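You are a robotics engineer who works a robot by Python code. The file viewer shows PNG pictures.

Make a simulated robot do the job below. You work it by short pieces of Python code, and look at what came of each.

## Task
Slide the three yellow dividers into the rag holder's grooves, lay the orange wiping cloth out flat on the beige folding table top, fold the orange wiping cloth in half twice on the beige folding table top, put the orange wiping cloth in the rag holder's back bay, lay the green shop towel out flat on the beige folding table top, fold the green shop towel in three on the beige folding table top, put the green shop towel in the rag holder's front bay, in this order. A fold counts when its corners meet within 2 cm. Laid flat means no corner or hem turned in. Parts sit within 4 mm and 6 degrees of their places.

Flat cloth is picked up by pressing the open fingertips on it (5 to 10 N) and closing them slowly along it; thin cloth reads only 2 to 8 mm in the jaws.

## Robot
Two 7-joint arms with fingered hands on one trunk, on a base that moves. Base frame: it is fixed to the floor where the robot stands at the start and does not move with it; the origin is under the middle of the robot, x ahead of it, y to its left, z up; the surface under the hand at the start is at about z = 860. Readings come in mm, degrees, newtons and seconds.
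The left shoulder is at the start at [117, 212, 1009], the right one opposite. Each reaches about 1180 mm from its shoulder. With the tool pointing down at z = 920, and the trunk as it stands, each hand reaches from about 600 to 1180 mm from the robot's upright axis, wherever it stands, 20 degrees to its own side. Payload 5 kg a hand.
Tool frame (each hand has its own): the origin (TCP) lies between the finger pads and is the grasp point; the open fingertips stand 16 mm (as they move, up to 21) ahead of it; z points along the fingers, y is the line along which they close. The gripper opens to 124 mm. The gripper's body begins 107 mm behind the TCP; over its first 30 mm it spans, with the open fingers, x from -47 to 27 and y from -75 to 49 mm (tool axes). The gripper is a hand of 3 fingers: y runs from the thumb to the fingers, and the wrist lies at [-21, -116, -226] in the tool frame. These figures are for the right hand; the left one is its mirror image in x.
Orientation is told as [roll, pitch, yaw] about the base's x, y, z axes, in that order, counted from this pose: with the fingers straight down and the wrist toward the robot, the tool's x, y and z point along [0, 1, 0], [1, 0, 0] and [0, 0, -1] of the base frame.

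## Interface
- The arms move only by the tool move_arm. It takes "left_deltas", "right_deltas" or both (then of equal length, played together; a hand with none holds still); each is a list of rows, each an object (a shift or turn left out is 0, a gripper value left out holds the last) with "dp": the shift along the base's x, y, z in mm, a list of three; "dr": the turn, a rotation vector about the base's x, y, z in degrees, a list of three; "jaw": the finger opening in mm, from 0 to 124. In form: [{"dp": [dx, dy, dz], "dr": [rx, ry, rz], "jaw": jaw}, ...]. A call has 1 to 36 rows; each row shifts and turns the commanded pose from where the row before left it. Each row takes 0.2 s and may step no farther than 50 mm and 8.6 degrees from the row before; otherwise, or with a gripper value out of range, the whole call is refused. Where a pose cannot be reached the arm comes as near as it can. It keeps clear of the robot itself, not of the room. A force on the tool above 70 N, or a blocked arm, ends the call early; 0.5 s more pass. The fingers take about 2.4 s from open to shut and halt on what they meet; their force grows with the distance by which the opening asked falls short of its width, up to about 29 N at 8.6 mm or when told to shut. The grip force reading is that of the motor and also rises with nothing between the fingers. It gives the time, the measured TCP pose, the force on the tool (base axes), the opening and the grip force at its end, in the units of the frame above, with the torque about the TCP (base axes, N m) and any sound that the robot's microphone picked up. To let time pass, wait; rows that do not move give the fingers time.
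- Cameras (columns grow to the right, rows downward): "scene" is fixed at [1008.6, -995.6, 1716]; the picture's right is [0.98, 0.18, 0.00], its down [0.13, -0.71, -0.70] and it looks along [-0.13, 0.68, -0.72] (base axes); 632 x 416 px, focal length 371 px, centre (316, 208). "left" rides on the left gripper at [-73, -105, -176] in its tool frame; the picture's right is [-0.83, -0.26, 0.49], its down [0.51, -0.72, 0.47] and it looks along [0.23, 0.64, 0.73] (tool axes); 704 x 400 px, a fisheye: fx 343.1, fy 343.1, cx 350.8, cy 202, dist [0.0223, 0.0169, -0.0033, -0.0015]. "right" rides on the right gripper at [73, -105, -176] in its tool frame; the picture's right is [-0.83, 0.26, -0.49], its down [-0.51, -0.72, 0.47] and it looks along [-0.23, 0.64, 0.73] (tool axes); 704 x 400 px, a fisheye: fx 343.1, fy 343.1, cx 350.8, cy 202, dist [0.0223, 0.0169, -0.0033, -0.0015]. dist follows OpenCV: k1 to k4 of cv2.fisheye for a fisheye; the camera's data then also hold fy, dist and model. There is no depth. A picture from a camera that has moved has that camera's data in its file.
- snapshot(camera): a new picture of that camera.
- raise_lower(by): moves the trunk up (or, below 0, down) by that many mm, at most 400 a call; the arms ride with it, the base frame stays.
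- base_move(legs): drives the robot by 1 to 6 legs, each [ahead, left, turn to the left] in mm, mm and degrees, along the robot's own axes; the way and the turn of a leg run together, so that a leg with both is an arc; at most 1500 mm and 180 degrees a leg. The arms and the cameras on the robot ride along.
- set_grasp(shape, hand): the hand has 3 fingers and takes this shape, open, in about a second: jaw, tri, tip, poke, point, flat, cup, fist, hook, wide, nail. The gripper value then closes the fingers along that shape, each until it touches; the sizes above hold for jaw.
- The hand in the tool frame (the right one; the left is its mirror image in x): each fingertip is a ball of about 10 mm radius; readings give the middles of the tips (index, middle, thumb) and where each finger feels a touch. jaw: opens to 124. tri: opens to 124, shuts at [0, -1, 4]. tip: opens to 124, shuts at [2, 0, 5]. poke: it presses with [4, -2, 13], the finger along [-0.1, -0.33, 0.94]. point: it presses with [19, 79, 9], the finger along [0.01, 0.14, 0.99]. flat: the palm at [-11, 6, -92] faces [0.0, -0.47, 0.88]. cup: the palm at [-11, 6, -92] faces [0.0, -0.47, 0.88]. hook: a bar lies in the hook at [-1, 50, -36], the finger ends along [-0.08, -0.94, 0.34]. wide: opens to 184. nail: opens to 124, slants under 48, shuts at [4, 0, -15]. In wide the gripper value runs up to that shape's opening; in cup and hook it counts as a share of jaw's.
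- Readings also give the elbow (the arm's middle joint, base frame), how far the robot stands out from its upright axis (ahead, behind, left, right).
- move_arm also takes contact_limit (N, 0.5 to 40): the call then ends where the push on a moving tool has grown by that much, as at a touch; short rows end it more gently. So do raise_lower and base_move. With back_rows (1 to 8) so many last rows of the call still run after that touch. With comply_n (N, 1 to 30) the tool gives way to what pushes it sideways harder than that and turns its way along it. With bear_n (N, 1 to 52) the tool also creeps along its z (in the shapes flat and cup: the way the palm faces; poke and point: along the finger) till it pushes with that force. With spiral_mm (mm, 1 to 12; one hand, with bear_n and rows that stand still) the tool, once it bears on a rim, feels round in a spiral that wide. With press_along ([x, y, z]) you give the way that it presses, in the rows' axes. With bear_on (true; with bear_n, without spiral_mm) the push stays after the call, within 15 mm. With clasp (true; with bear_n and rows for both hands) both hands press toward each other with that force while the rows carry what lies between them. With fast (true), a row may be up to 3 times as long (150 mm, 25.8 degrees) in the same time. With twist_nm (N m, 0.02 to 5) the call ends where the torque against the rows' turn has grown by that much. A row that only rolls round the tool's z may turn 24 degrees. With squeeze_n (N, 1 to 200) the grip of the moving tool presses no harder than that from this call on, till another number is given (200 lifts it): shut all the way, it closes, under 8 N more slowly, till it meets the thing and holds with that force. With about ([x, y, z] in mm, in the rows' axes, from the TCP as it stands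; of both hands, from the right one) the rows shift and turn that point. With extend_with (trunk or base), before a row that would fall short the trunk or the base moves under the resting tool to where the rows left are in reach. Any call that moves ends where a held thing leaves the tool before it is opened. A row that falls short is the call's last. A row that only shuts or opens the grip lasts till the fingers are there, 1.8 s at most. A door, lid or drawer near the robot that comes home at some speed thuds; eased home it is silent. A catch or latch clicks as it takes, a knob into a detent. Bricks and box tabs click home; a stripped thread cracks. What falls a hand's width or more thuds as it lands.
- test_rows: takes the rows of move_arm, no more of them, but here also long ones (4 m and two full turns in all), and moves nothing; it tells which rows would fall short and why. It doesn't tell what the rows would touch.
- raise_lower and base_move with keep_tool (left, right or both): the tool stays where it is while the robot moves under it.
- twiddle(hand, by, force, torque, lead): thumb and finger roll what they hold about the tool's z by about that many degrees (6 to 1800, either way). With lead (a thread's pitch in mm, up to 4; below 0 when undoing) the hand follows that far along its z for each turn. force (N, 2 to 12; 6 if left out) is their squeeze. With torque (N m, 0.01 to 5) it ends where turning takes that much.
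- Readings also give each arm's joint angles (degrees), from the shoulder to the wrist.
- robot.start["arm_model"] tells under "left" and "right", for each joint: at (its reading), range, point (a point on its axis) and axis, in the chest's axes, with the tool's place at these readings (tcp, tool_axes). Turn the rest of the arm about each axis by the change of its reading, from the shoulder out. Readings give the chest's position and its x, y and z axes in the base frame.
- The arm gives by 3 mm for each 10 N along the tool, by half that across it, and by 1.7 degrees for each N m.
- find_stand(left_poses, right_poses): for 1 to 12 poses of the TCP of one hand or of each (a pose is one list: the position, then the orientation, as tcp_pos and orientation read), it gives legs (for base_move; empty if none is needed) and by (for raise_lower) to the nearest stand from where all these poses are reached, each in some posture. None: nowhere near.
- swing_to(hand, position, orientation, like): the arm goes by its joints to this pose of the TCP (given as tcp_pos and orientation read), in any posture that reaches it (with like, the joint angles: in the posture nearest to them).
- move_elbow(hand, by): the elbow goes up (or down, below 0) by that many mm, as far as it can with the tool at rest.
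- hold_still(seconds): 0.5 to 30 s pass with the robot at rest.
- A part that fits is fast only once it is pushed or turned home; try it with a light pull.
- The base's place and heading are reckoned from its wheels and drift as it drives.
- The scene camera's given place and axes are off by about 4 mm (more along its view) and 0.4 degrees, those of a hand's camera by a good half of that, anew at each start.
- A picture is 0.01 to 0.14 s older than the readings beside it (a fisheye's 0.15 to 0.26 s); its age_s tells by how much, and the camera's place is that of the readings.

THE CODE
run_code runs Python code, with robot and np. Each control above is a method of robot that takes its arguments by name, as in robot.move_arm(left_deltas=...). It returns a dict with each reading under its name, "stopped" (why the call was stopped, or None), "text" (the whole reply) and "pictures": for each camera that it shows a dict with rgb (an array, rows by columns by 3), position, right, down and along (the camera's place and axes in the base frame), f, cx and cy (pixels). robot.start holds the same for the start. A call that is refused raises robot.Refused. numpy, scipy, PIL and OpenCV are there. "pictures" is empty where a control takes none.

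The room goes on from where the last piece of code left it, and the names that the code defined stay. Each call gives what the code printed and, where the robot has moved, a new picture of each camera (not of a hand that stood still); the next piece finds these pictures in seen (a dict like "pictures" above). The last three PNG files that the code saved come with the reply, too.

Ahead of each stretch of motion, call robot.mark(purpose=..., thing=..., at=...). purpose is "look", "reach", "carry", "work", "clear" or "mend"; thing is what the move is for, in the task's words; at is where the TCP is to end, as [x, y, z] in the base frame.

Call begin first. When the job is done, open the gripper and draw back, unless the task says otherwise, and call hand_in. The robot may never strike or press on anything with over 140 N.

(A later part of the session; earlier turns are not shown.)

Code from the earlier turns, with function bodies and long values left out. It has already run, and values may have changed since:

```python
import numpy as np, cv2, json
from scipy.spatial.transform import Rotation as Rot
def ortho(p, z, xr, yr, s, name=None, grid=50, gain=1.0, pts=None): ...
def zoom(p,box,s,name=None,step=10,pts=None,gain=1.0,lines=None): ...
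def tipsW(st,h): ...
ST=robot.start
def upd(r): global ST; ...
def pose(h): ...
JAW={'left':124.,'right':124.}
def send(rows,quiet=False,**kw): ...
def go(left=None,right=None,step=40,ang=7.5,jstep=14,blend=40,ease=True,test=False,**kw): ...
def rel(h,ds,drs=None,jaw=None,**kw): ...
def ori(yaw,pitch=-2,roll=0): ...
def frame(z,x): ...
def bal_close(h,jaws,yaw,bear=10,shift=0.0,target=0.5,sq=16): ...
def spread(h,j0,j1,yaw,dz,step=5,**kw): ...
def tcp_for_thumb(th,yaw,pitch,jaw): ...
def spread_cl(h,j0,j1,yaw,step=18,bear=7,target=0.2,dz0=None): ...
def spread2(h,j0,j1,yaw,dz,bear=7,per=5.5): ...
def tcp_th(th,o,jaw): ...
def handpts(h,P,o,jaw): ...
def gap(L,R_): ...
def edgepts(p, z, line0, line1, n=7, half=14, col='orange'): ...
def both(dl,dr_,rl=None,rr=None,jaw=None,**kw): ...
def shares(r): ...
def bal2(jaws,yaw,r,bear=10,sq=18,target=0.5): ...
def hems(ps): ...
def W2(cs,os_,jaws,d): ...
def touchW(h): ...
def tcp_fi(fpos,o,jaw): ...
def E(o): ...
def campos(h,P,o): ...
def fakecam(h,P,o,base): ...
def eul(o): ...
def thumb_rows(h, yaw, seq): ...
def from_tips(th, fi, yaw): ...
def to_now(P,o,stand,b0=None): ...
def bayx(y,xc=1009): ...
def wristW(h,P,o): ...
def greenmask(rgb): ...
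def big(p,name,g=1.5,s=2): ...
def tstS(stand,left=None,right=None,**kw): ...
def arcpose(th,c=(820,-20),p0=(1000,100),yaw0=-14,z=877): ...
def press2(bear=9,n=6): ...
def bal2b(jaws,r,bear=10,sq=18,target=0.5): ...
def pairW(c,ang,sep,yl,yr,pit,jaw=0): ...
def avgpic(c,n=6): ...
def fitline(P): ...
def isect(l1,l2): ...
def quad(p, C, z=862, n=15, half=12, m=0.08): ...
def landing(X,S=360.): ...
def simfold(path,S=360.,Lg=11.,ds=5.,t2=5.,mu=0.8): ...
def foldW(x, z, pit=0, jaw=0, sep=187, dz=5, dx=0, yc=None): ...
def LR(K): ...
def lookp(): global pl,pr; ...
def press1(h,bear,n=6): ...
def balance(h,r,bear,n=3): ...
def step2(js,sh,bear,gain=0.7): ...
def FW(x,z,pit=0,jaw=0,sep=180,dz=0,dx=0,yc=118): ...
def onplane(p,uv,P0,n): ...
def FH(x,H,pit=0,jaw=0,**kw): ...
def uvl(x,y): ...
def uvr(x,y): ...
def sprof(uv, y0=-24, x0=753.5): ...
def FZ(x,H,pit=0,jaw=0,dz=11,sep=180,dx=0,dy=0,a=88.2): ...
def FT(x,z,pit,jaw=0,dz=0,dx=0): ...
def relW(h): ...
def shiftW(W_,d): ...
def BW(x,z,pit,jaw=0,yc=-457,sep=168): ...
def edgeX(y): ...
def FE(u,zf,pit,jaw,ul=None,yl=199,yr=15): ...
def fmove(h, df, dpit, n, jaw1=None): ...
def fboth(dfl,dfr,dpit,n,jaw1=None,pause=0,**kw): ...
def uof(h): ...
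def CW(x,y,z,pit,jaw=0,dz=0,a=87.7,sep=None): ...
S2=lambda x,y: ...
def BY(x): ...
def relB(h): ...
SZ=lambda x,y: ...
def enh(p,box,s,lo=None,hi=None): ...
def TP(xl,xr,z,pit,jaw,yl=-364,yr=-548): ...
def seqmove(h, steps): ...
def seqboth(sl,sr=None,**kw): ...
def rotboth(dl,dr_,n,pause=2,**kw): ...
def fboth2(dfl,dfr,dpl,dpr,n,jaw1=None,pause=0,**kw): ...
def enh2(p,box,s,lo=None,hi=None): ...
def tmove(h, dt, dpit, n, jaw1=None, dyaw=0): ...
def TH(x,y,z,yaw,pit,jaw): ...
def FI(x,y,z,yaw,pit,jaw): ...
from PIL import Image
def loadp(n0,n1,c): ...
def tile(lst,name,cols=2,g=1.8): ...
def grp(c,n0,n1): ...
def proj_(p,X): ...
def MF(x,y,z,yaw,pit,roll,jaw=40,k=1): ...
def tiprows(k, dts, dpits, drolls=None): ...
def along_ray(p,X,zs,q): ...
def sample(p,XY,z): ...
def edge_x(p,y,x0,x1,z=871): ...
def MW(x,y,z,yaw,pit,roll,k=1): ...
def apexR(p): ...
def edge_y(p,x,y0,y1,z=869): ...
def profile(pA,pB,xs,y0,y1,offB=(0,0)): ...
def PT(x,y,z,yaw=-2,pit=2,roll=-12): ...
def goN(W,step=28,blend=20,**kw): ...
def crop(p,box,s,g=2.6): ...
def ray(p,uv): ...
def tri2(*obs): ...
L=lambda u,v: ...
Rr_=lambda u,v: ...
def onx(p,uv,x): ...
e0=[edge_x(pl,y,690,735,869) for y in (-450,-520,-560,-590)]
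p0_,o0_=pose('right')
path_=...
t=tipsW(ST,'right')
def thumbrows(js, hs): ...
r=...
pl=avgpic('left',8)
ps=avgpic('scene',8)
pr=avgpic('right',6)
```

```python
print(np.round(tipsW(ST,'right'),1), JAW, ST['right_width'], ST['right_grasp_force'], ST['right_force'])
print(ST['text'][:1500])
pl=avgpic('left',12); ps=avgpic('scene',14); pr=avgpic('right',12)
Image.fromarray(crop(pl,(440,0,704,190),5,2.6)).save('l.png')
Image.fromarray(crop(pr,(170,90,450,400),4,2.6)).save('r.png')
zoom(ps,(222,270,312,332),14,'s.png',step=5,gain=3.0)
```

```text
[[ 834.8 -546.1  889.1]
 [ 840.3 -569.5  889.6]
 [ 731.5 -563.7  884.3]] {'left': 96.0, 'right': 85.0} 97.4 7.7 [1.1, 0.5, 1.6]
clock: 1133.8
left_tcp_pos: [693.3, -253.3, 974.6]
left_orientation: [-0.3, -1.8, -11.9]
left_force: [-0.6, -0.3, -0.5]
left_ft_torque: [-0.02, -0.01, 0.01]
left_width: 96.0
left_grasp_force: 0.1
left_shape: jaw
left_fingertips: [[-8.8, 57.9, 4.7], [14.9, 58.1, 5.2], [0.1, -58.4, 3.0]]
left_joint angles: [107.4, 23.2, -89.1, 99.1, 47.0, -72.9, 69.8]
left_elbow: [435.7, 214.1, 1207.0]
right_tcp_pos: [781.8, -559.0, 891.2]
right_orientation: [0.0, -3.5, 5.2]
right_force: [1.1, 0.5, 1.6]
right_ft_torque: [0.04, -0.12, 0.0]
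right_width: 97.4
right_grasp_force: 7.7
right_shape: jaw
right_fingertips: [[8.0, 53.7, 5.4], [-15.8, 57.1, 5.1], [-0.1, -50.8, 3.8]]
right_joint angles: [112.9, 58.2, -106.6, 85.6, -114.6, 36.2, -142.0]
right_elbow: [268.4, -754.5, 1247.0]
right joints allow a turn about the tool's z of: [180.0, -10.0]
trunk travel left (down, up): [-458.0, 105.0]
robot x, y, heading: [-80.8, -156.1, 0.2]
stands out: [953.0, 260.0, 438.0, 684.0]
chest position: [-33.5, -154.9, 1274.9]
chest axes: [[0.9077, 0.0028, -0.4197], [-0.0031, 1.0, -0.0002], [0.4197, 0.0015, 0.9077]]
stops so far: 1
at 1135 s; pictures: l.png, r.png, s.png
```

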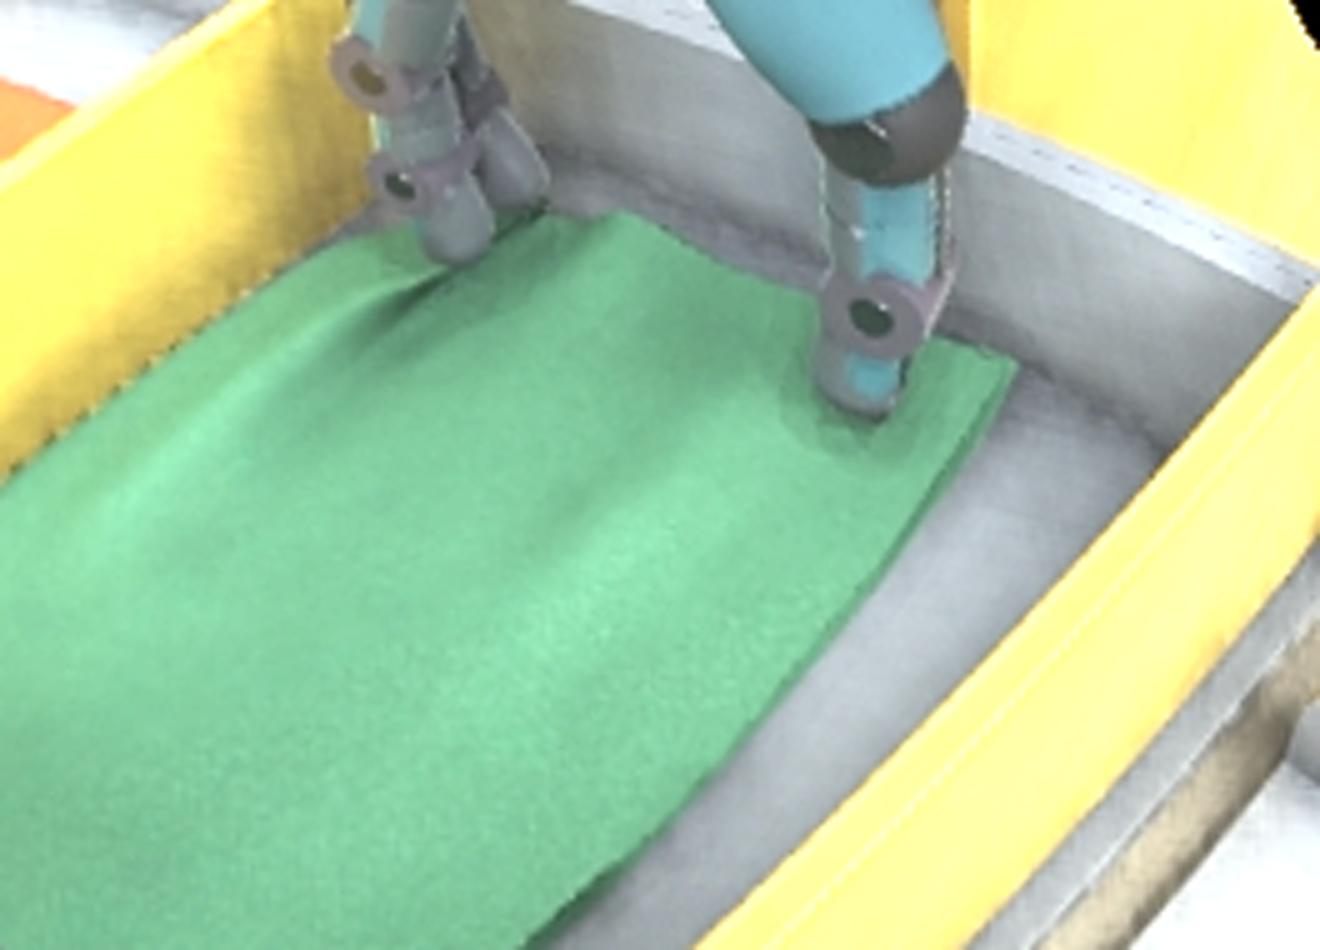

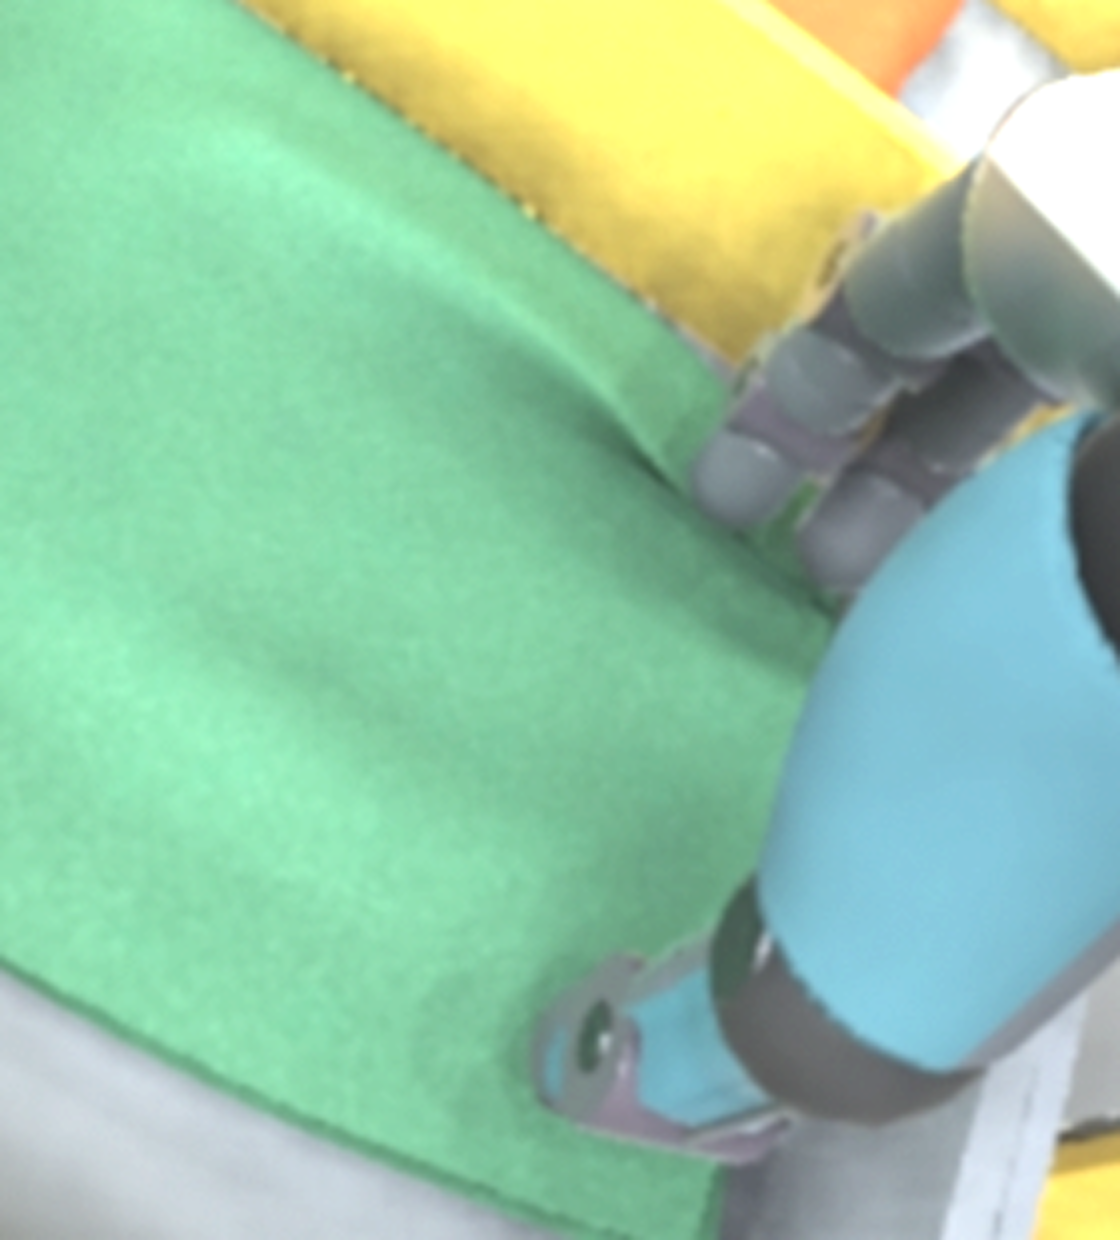

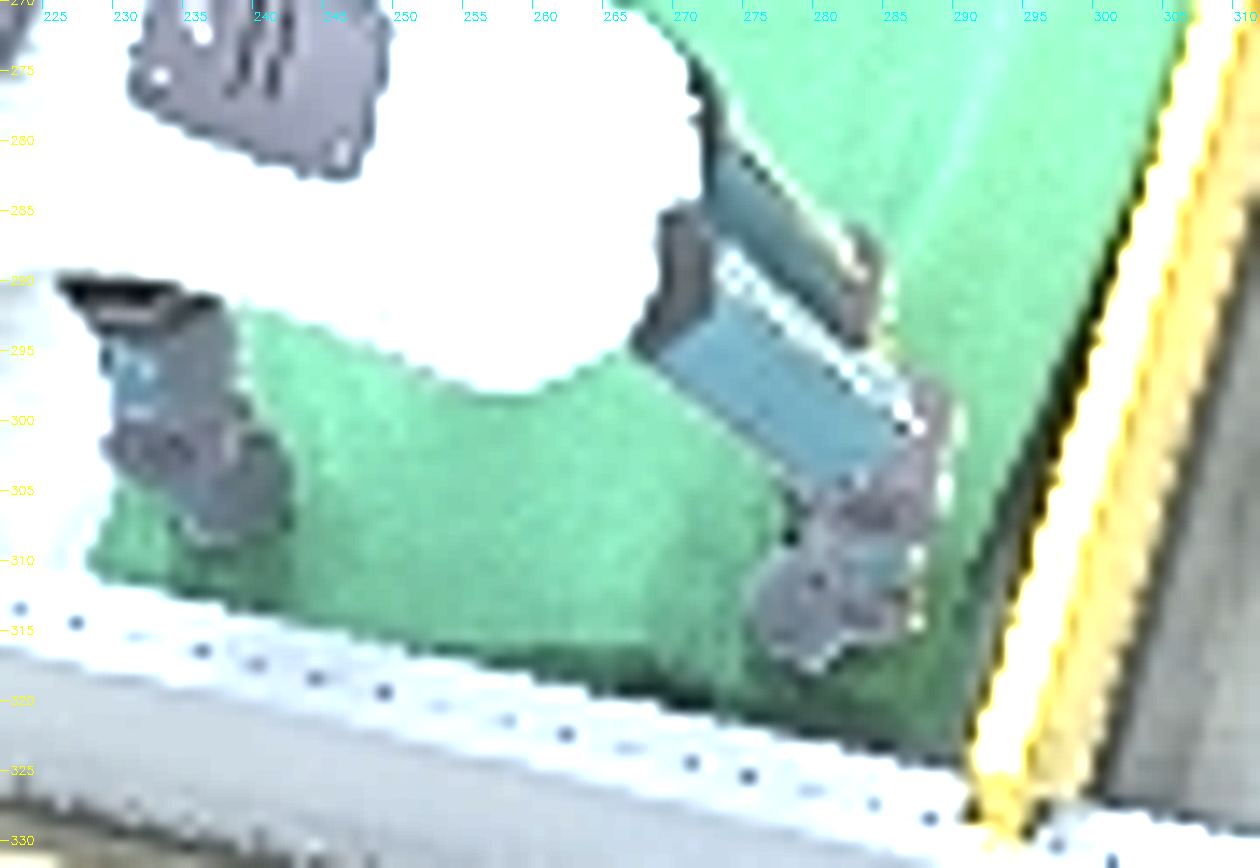

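```python
robot.mark(purpose='look',thing='green shop towel',at=[812,-715,972])
p0_,o0_=pose('right')
r=rel('right',[[2,0,4],[3,0,9],[1,0,14]])
p0_,o0_=pose('right')
r=go(right=[(p0_+[0,-6,52],ori(3,-1,0),85),(np.array([808,-715,972.]),ori(-2,4,4),85)],step=28,blend=24)
pr=avgpic('right',16); ps=avgpic('scene',10); pl=avgpic('left',8)
print(pr['position'])
ortho(pr,869.5,(680,900),(-615,-500),5.6,'r.png',grid=20,gain=2.5)
ortho(pl,869,(660,900),(-620,-310),3.8,'l.png',grid=20,gain=2.5)
zoom(ps,(215,215,325,335),9,'s.png',step=10,gain=2.3)
```

```text
STOPPED: stopped in row 3 (right hand): the held thing left the tool; the commanded pose is now the measured one
right [784.7, -559.1, 894.9] [-0.1, -3.4, 5.2] F [-0.4, -0.1, 1.0] T [0.04, -0.05, 0.02] w 86.0 g 0.0
  | right joints allow a turn about the tool's z of: [180.0, -10.0] / stops so far: 1 / stopped in row 3 (right hand): the held thing left the tool; the commanded pose is now the measured one
right [807.0, -716.6, 971.1] [4.2, 4.0, -2.0] F [-0.1, -0.3, 0.6] T [0.01, -0.04, 0.02] w 86.0 g 0.0
  | right joints allow a turn about the tool's z of: [120.0, 0.0] / stops so far: 1
[ 717.8 -653.7 1161.9]
at 1139 s; pictures: scene, right, r.png, l.png, s.png
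```

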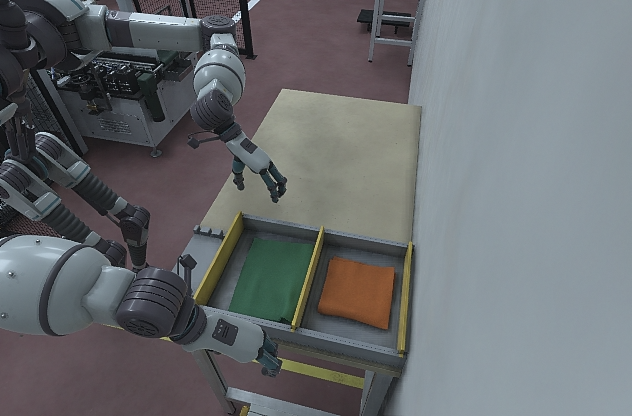

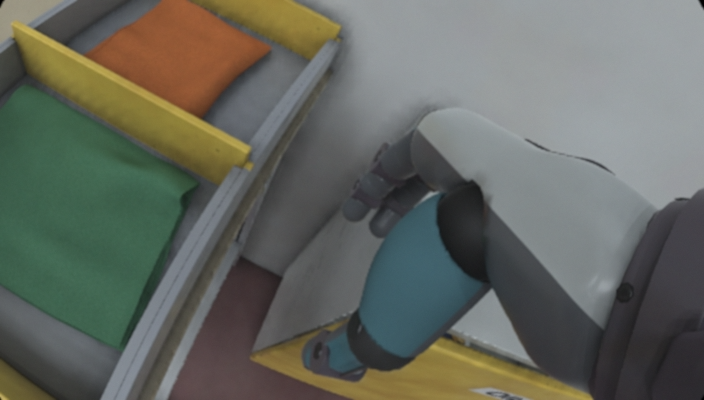

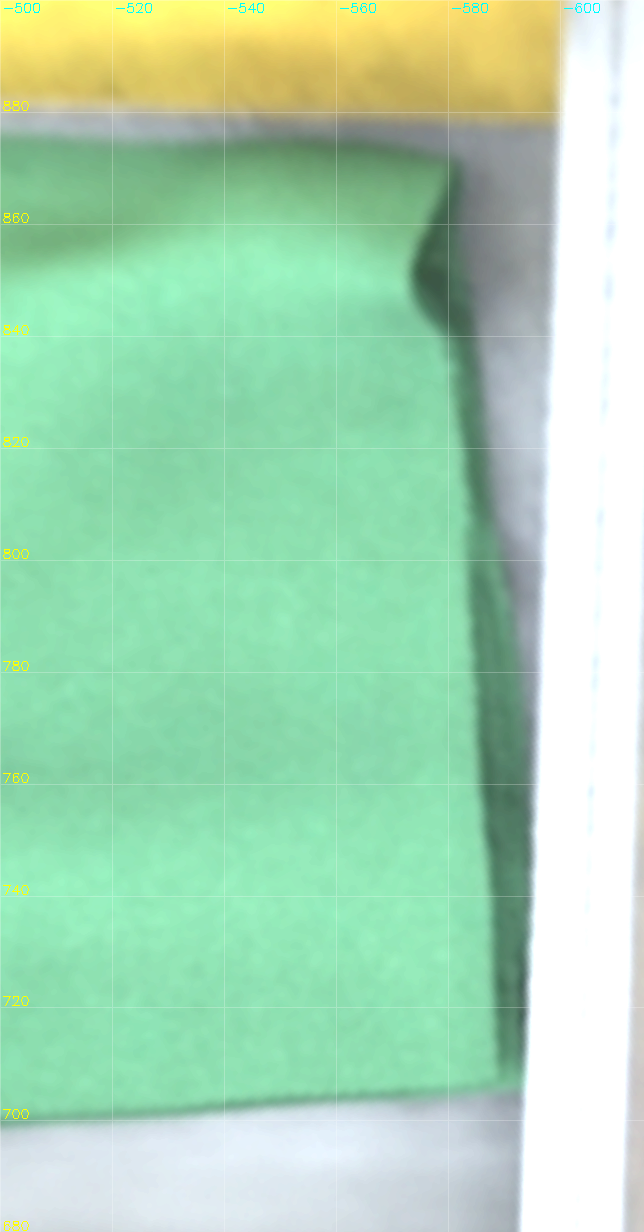

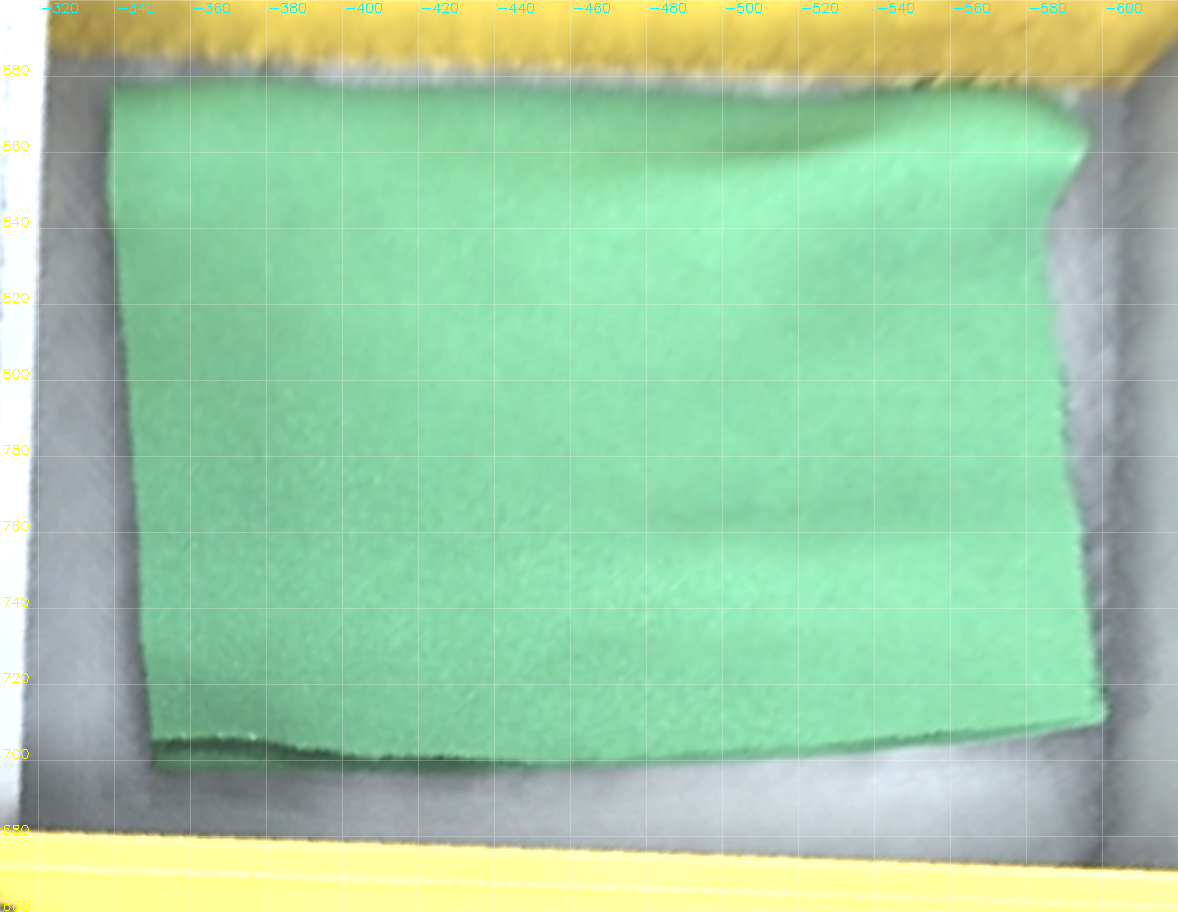

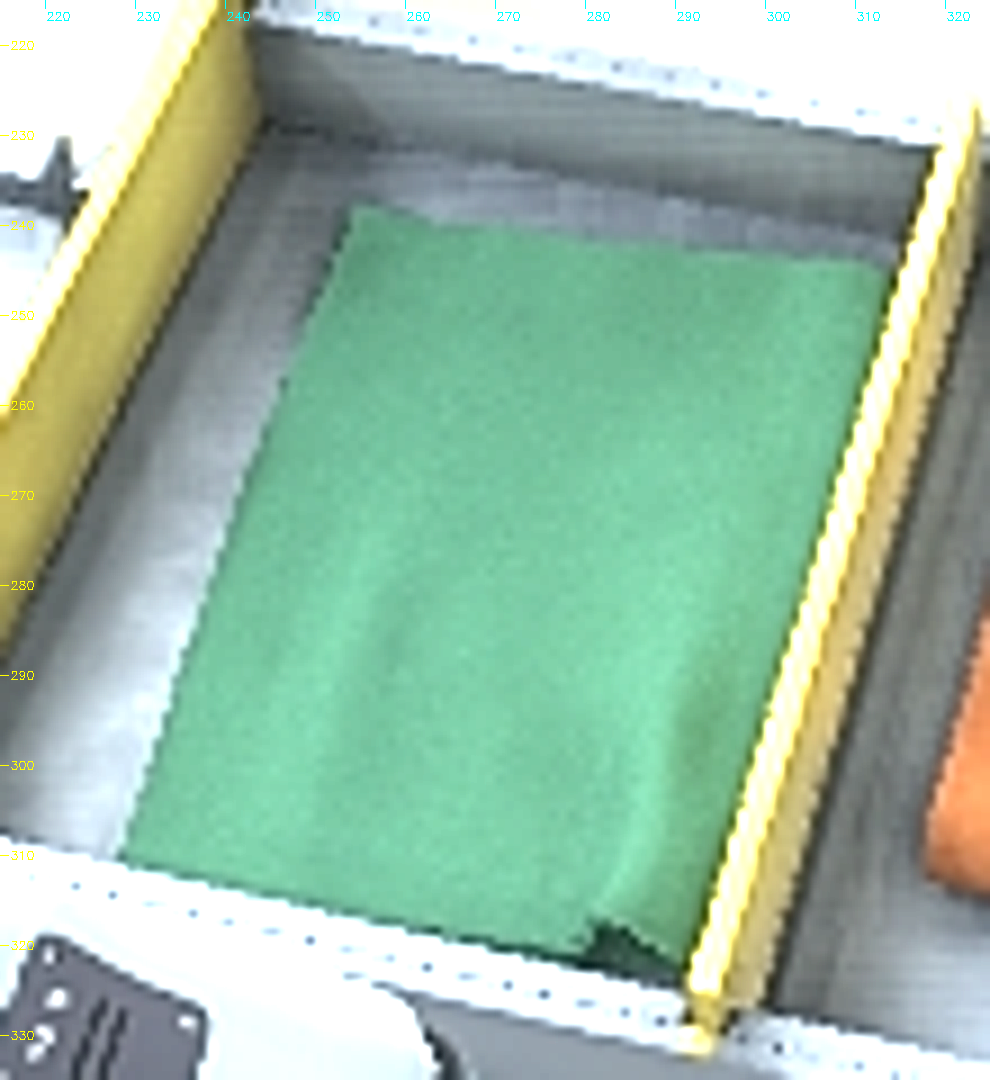

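```python
pr=avgpic('right',30)
ortho(pr,869.5,(790,890),(-610,-550),12,'r.png',grid=10,gain=3.4)
from PIL import Image
Image.fromarray(np.clip(pr['rgb']*2.0,0,255).astype(np.uint8)).resize((1408,800),Image.LANCZOS).save('rr.png')
ps=avgpic('scene',30)
zoom(ps,(215,215,325,335),9,'s.png',step=10,gain=2.3)
print(pr['position'])
```

```text
[ 717.8 -653.7 1161.9]
at 1139 s; pictures: r.png, rr.png, s.png
```

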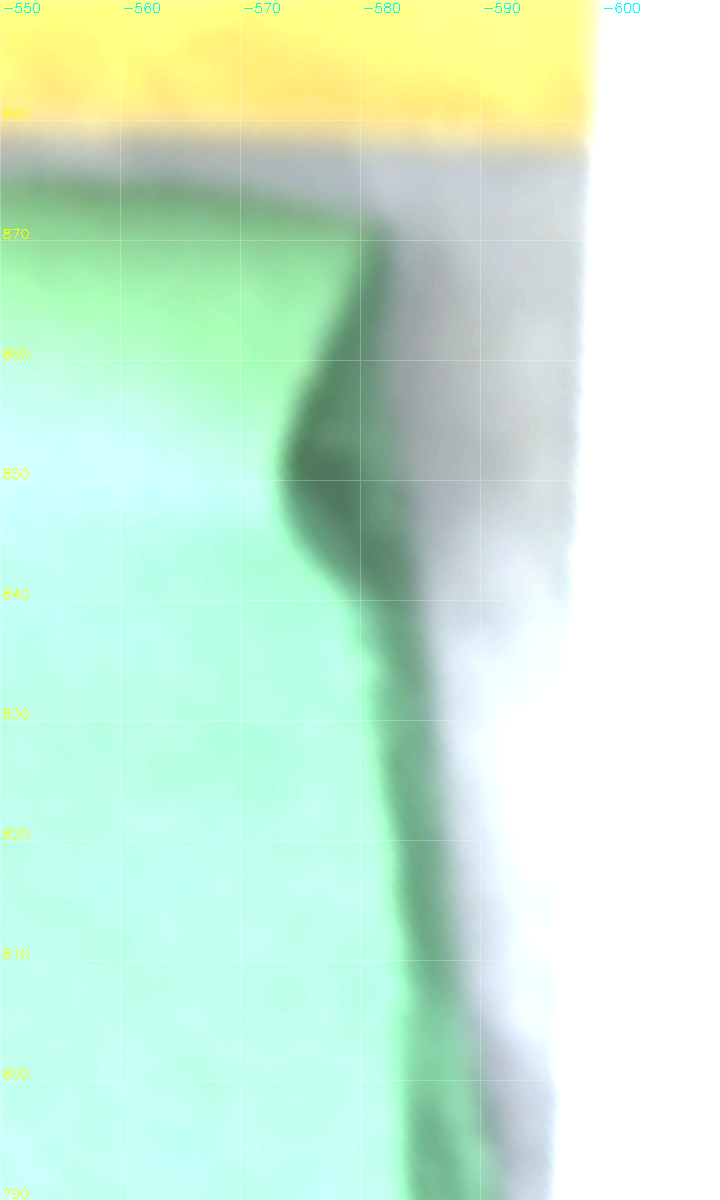

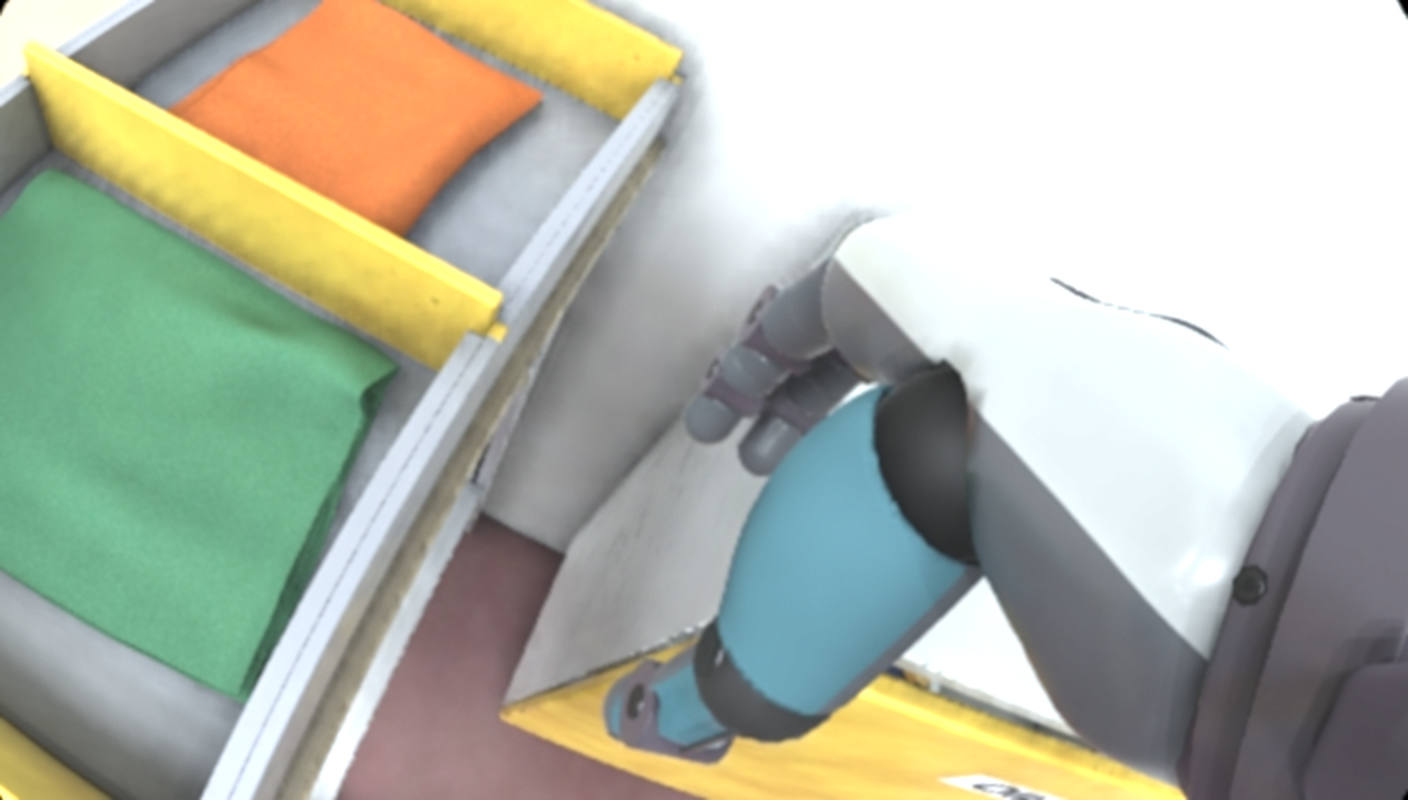

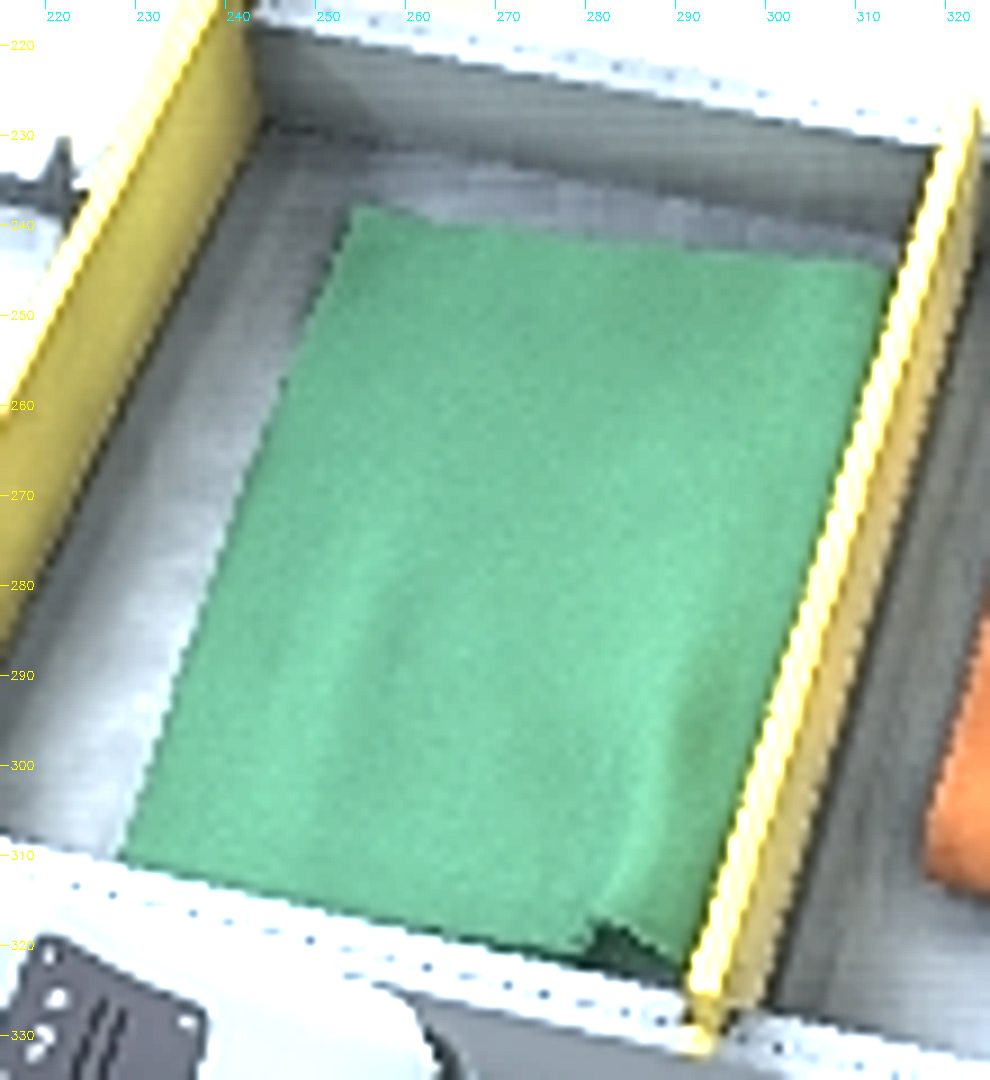

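```python
import cv2
rgb=pr['rgb'].astype(np.float32)
c=rgb[165:235,160:215]
g=(c[...,1]-c[...,0])/(c.sum(-1)+1)
a=np.clip(c*4.5,0,255).astype(np.uint8)
b=cv2.applyColorMap(np.clip(g/0.25*255,0,255).astype(np.uint8),cv2.COLORMAP_JET)[...,::-1]
im=np.concatenate([cv2.resize(a,None,fx=12,fy=12,interpolation=cv2.INTER_CUBIC),cv2.resize(np.ascontiguousarray(b),None,fx=12,fy=12,interpolation=cv2.INTER_CUBIC)],1)
Image.fromarray(im).save('c.png')
pl=avgpic('left',30)
Image.fromarray(np.clip(pl['rgb']*1.6,0,255).astype(np.uint8)).resize((1408,800),Image.LANCZOS).save('ll.png')
Image.fromarray(np.clip(ps['rgb']*1.3,0,255).astype(np.uint8)).resize((1580,1040),Image.LANCZOS).save('ss.png')
```

```text
at 1139 s; pictures: c.png, ll.png, ss.png
```

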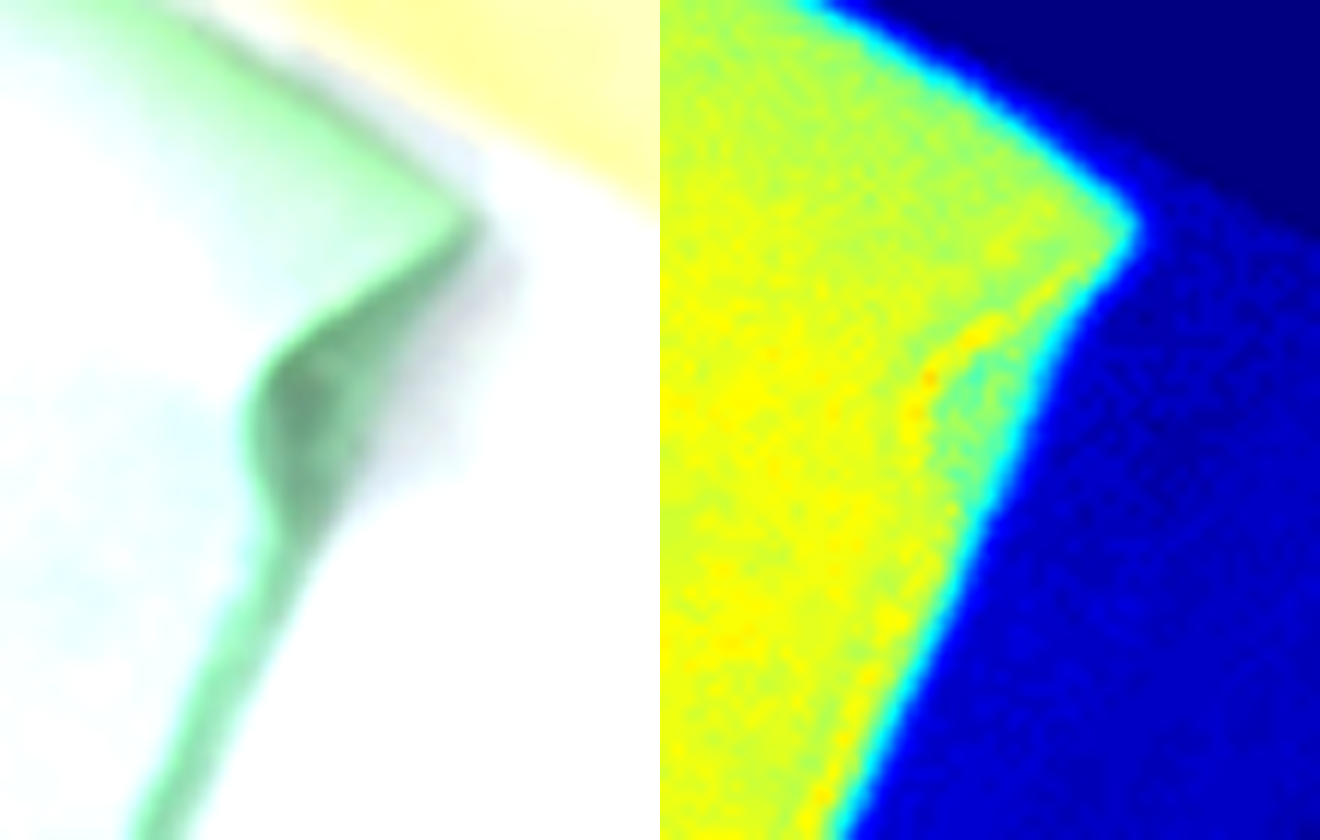

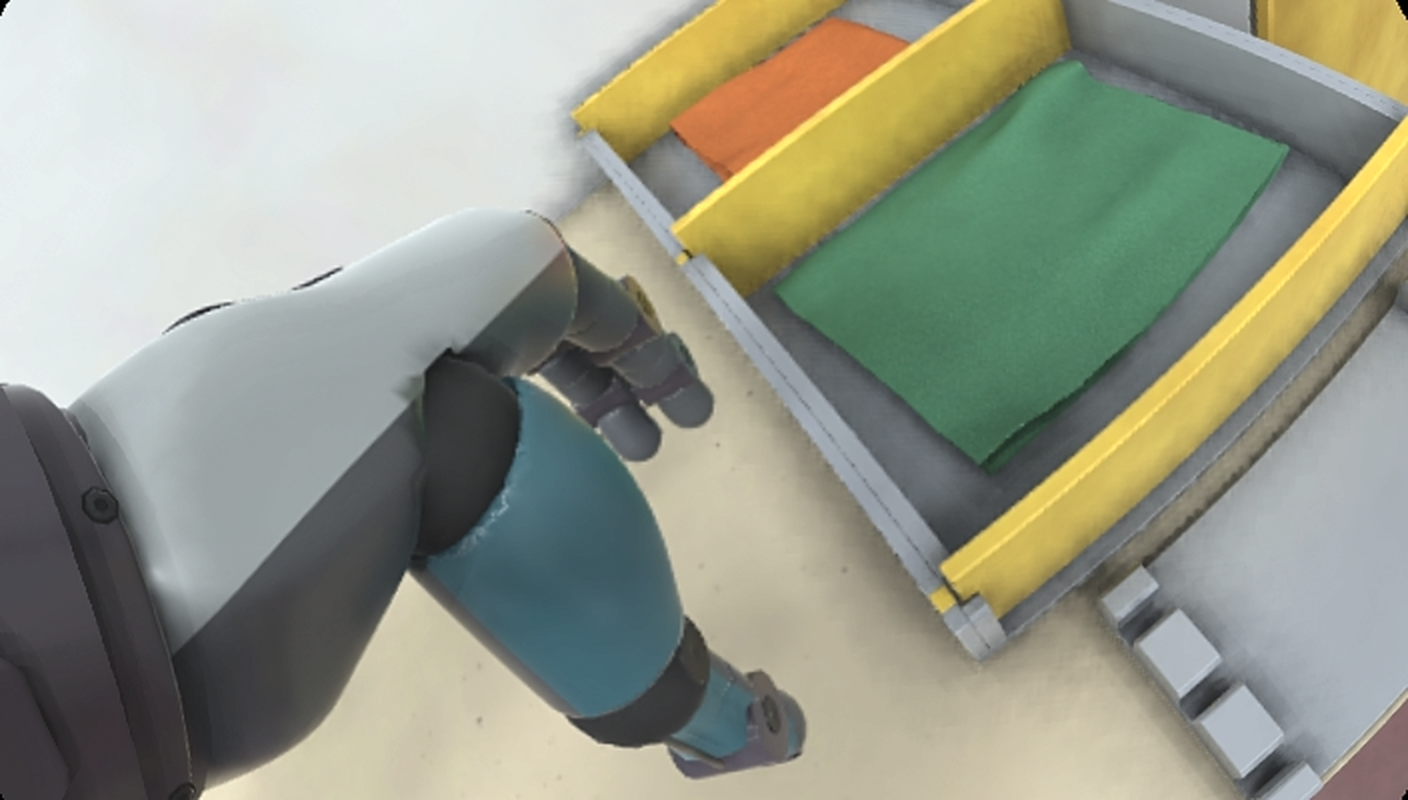

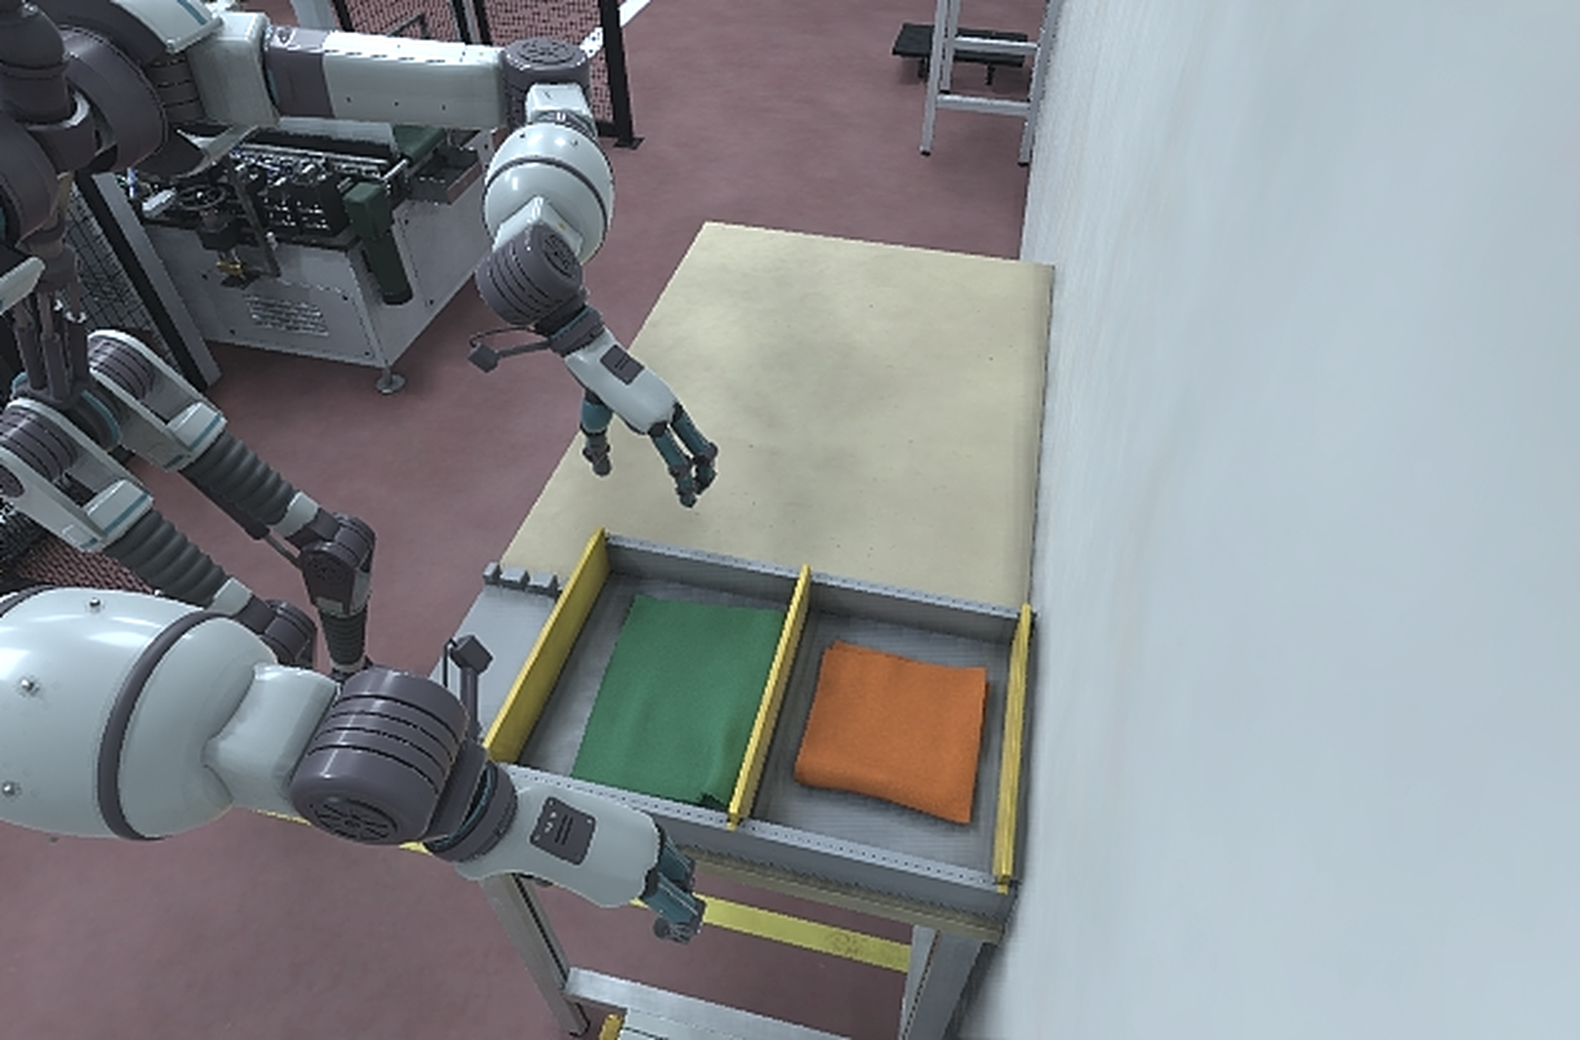

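```python
ortho(pl,872,(680,890),(-400,-320),6,'l.png',grid=10,gain=3.0)
ortho(pr,872,(685,770),(-610,-550),10,'r.png',grid=10,gain=3.0)
print(pose('left'),pose('right'))
```

```text
(array([ 693.5, -253.4,  974.4]), Rotation.from_matrix(array([[ 1. ,  0.2, -0. ],
                            [-0.2,  1. ,  0. ],
                            [ 0. , -0. ,  1. ]]))) (array([ 807. , -716.6,  971.1]), Rotation.from_matrix(array([[ 1. ,  0. ,  0.1],
                            [-0. ,  1. , -0.1],
                            [-0.1,  0.1,  1. ]])))
at 1139 s; pictures: l.png, r.png
```

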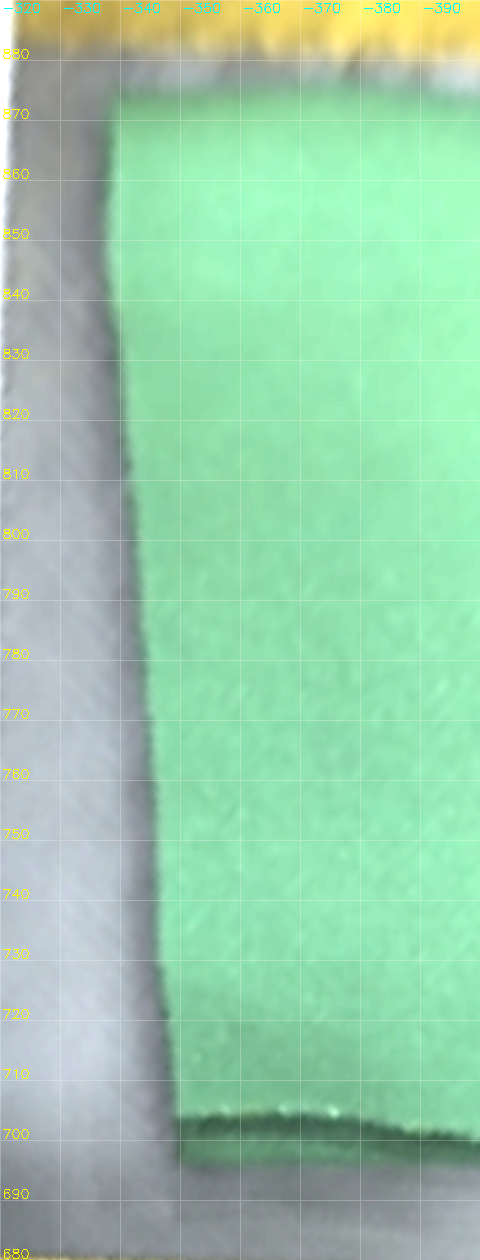

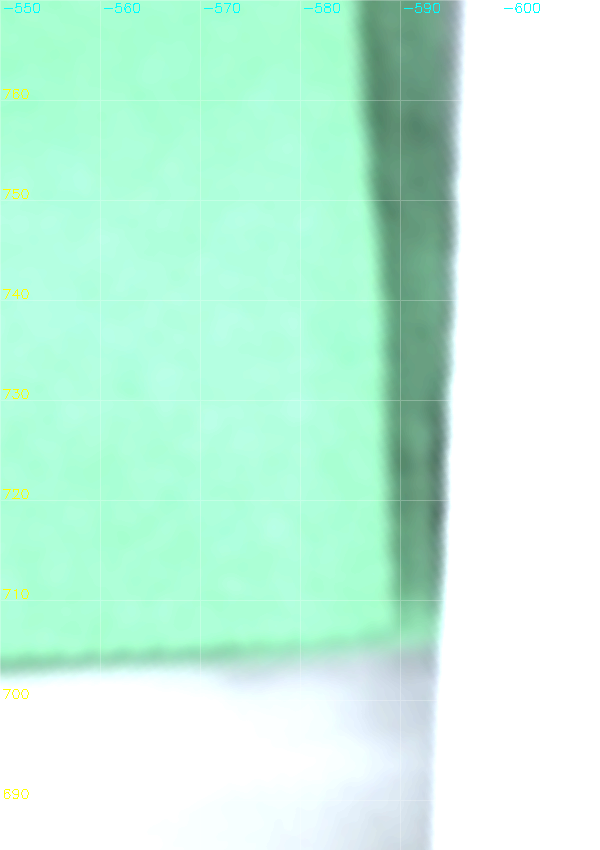

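```python
n=6
L=[{'dp':[-12,8,17],'jaw':min(124,96+(i+1)*28/n)} for i in range(n)]
R=[{'dp':[-22,0,17],'jaw':min(124,85+(i+1)*39/n)} for i in range(n)]
t=robot.test_rows(left_deltas=L,right_deltas=R)
print(t['text'][:600])
```

```text
every row is in reach
left fingertips at the last pose, as now bent (base frame): [[676.0, -226.0, 1074.0], [681.0, -202.0, 1074.0], [564.0, -193.0, 1072.0]]
right fingertips at the last pose, as now bent (base frame): [[728.0, -709.0, 1066.0], [726.0, -733.0, 1064.0], [622.0, -713.0, 1074.0]]
at 1139 s; pictures: scene
```

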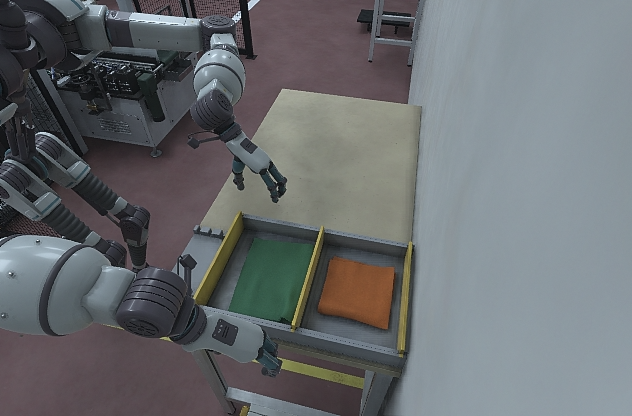

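```python
robot.mark(purpose='clear',thing='green shop towel',at=[675,-717,1073])
r=robot.move_arm(left_deltas=L,right_deltas=R)
print(r['stopped']); print(r['text'][:900])
ps=avgpic('scene',20)
zoom(ps,(185,200,425,370),5,'s.png',step=20,gain=1.8)
```

```text
None
clock: 1140.9
left_tcp_pos: [621.9, -204.3, 1078.5]
left_orientation: [-0.4, -1.8, -11.9]
left_force: [0.6, 0.7, 0.4]
left_ft_torque: [-0.04, -0.03, 0.03]
left_width: 124.1
left_grasp_force: 0.1
left_shape: jaw
left_fingertips: [[-9.1, 71.1, 4.2], [15.8, 72.3, 5.0], [0.4, -71.8, 1.5]]
left_joint angles: [112.9, 31.0, -84.4, 113.5, 54.1, -81.5, 71.7]
left_elbow: [412.9, 274.2, 1264.3]
right_tcp_pos: [675.5, -715.5, 1077.0]
right_orientation: [4.1, 4.0, -1.9]
right_force: [0.1, -0.3, 0.1]
right_ft_torque: [-0.03, 0.02, -0.04]
right_width: 117.5
right_grasp_force: 0.0
right_shape: jaw
right_fingertips: [[8.8, 70.8, 3.9], [-15.6, 71.8, 5.1], [0.0, -71.6, 1.9]]
right_joint angles: [125.3, 75.4, -99.0, 89.3, -93.6, 58.9, -161.0]
right_elbow: [138.6, -821.0, 1294.7]
left joints allow a turn about the tool's z of: [220.0, -110.0]
right joints allow a turn about the tool's z of: [170.0, 0.0]
trun
at 1144 s; pictures: scene, right, left, s.png
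```

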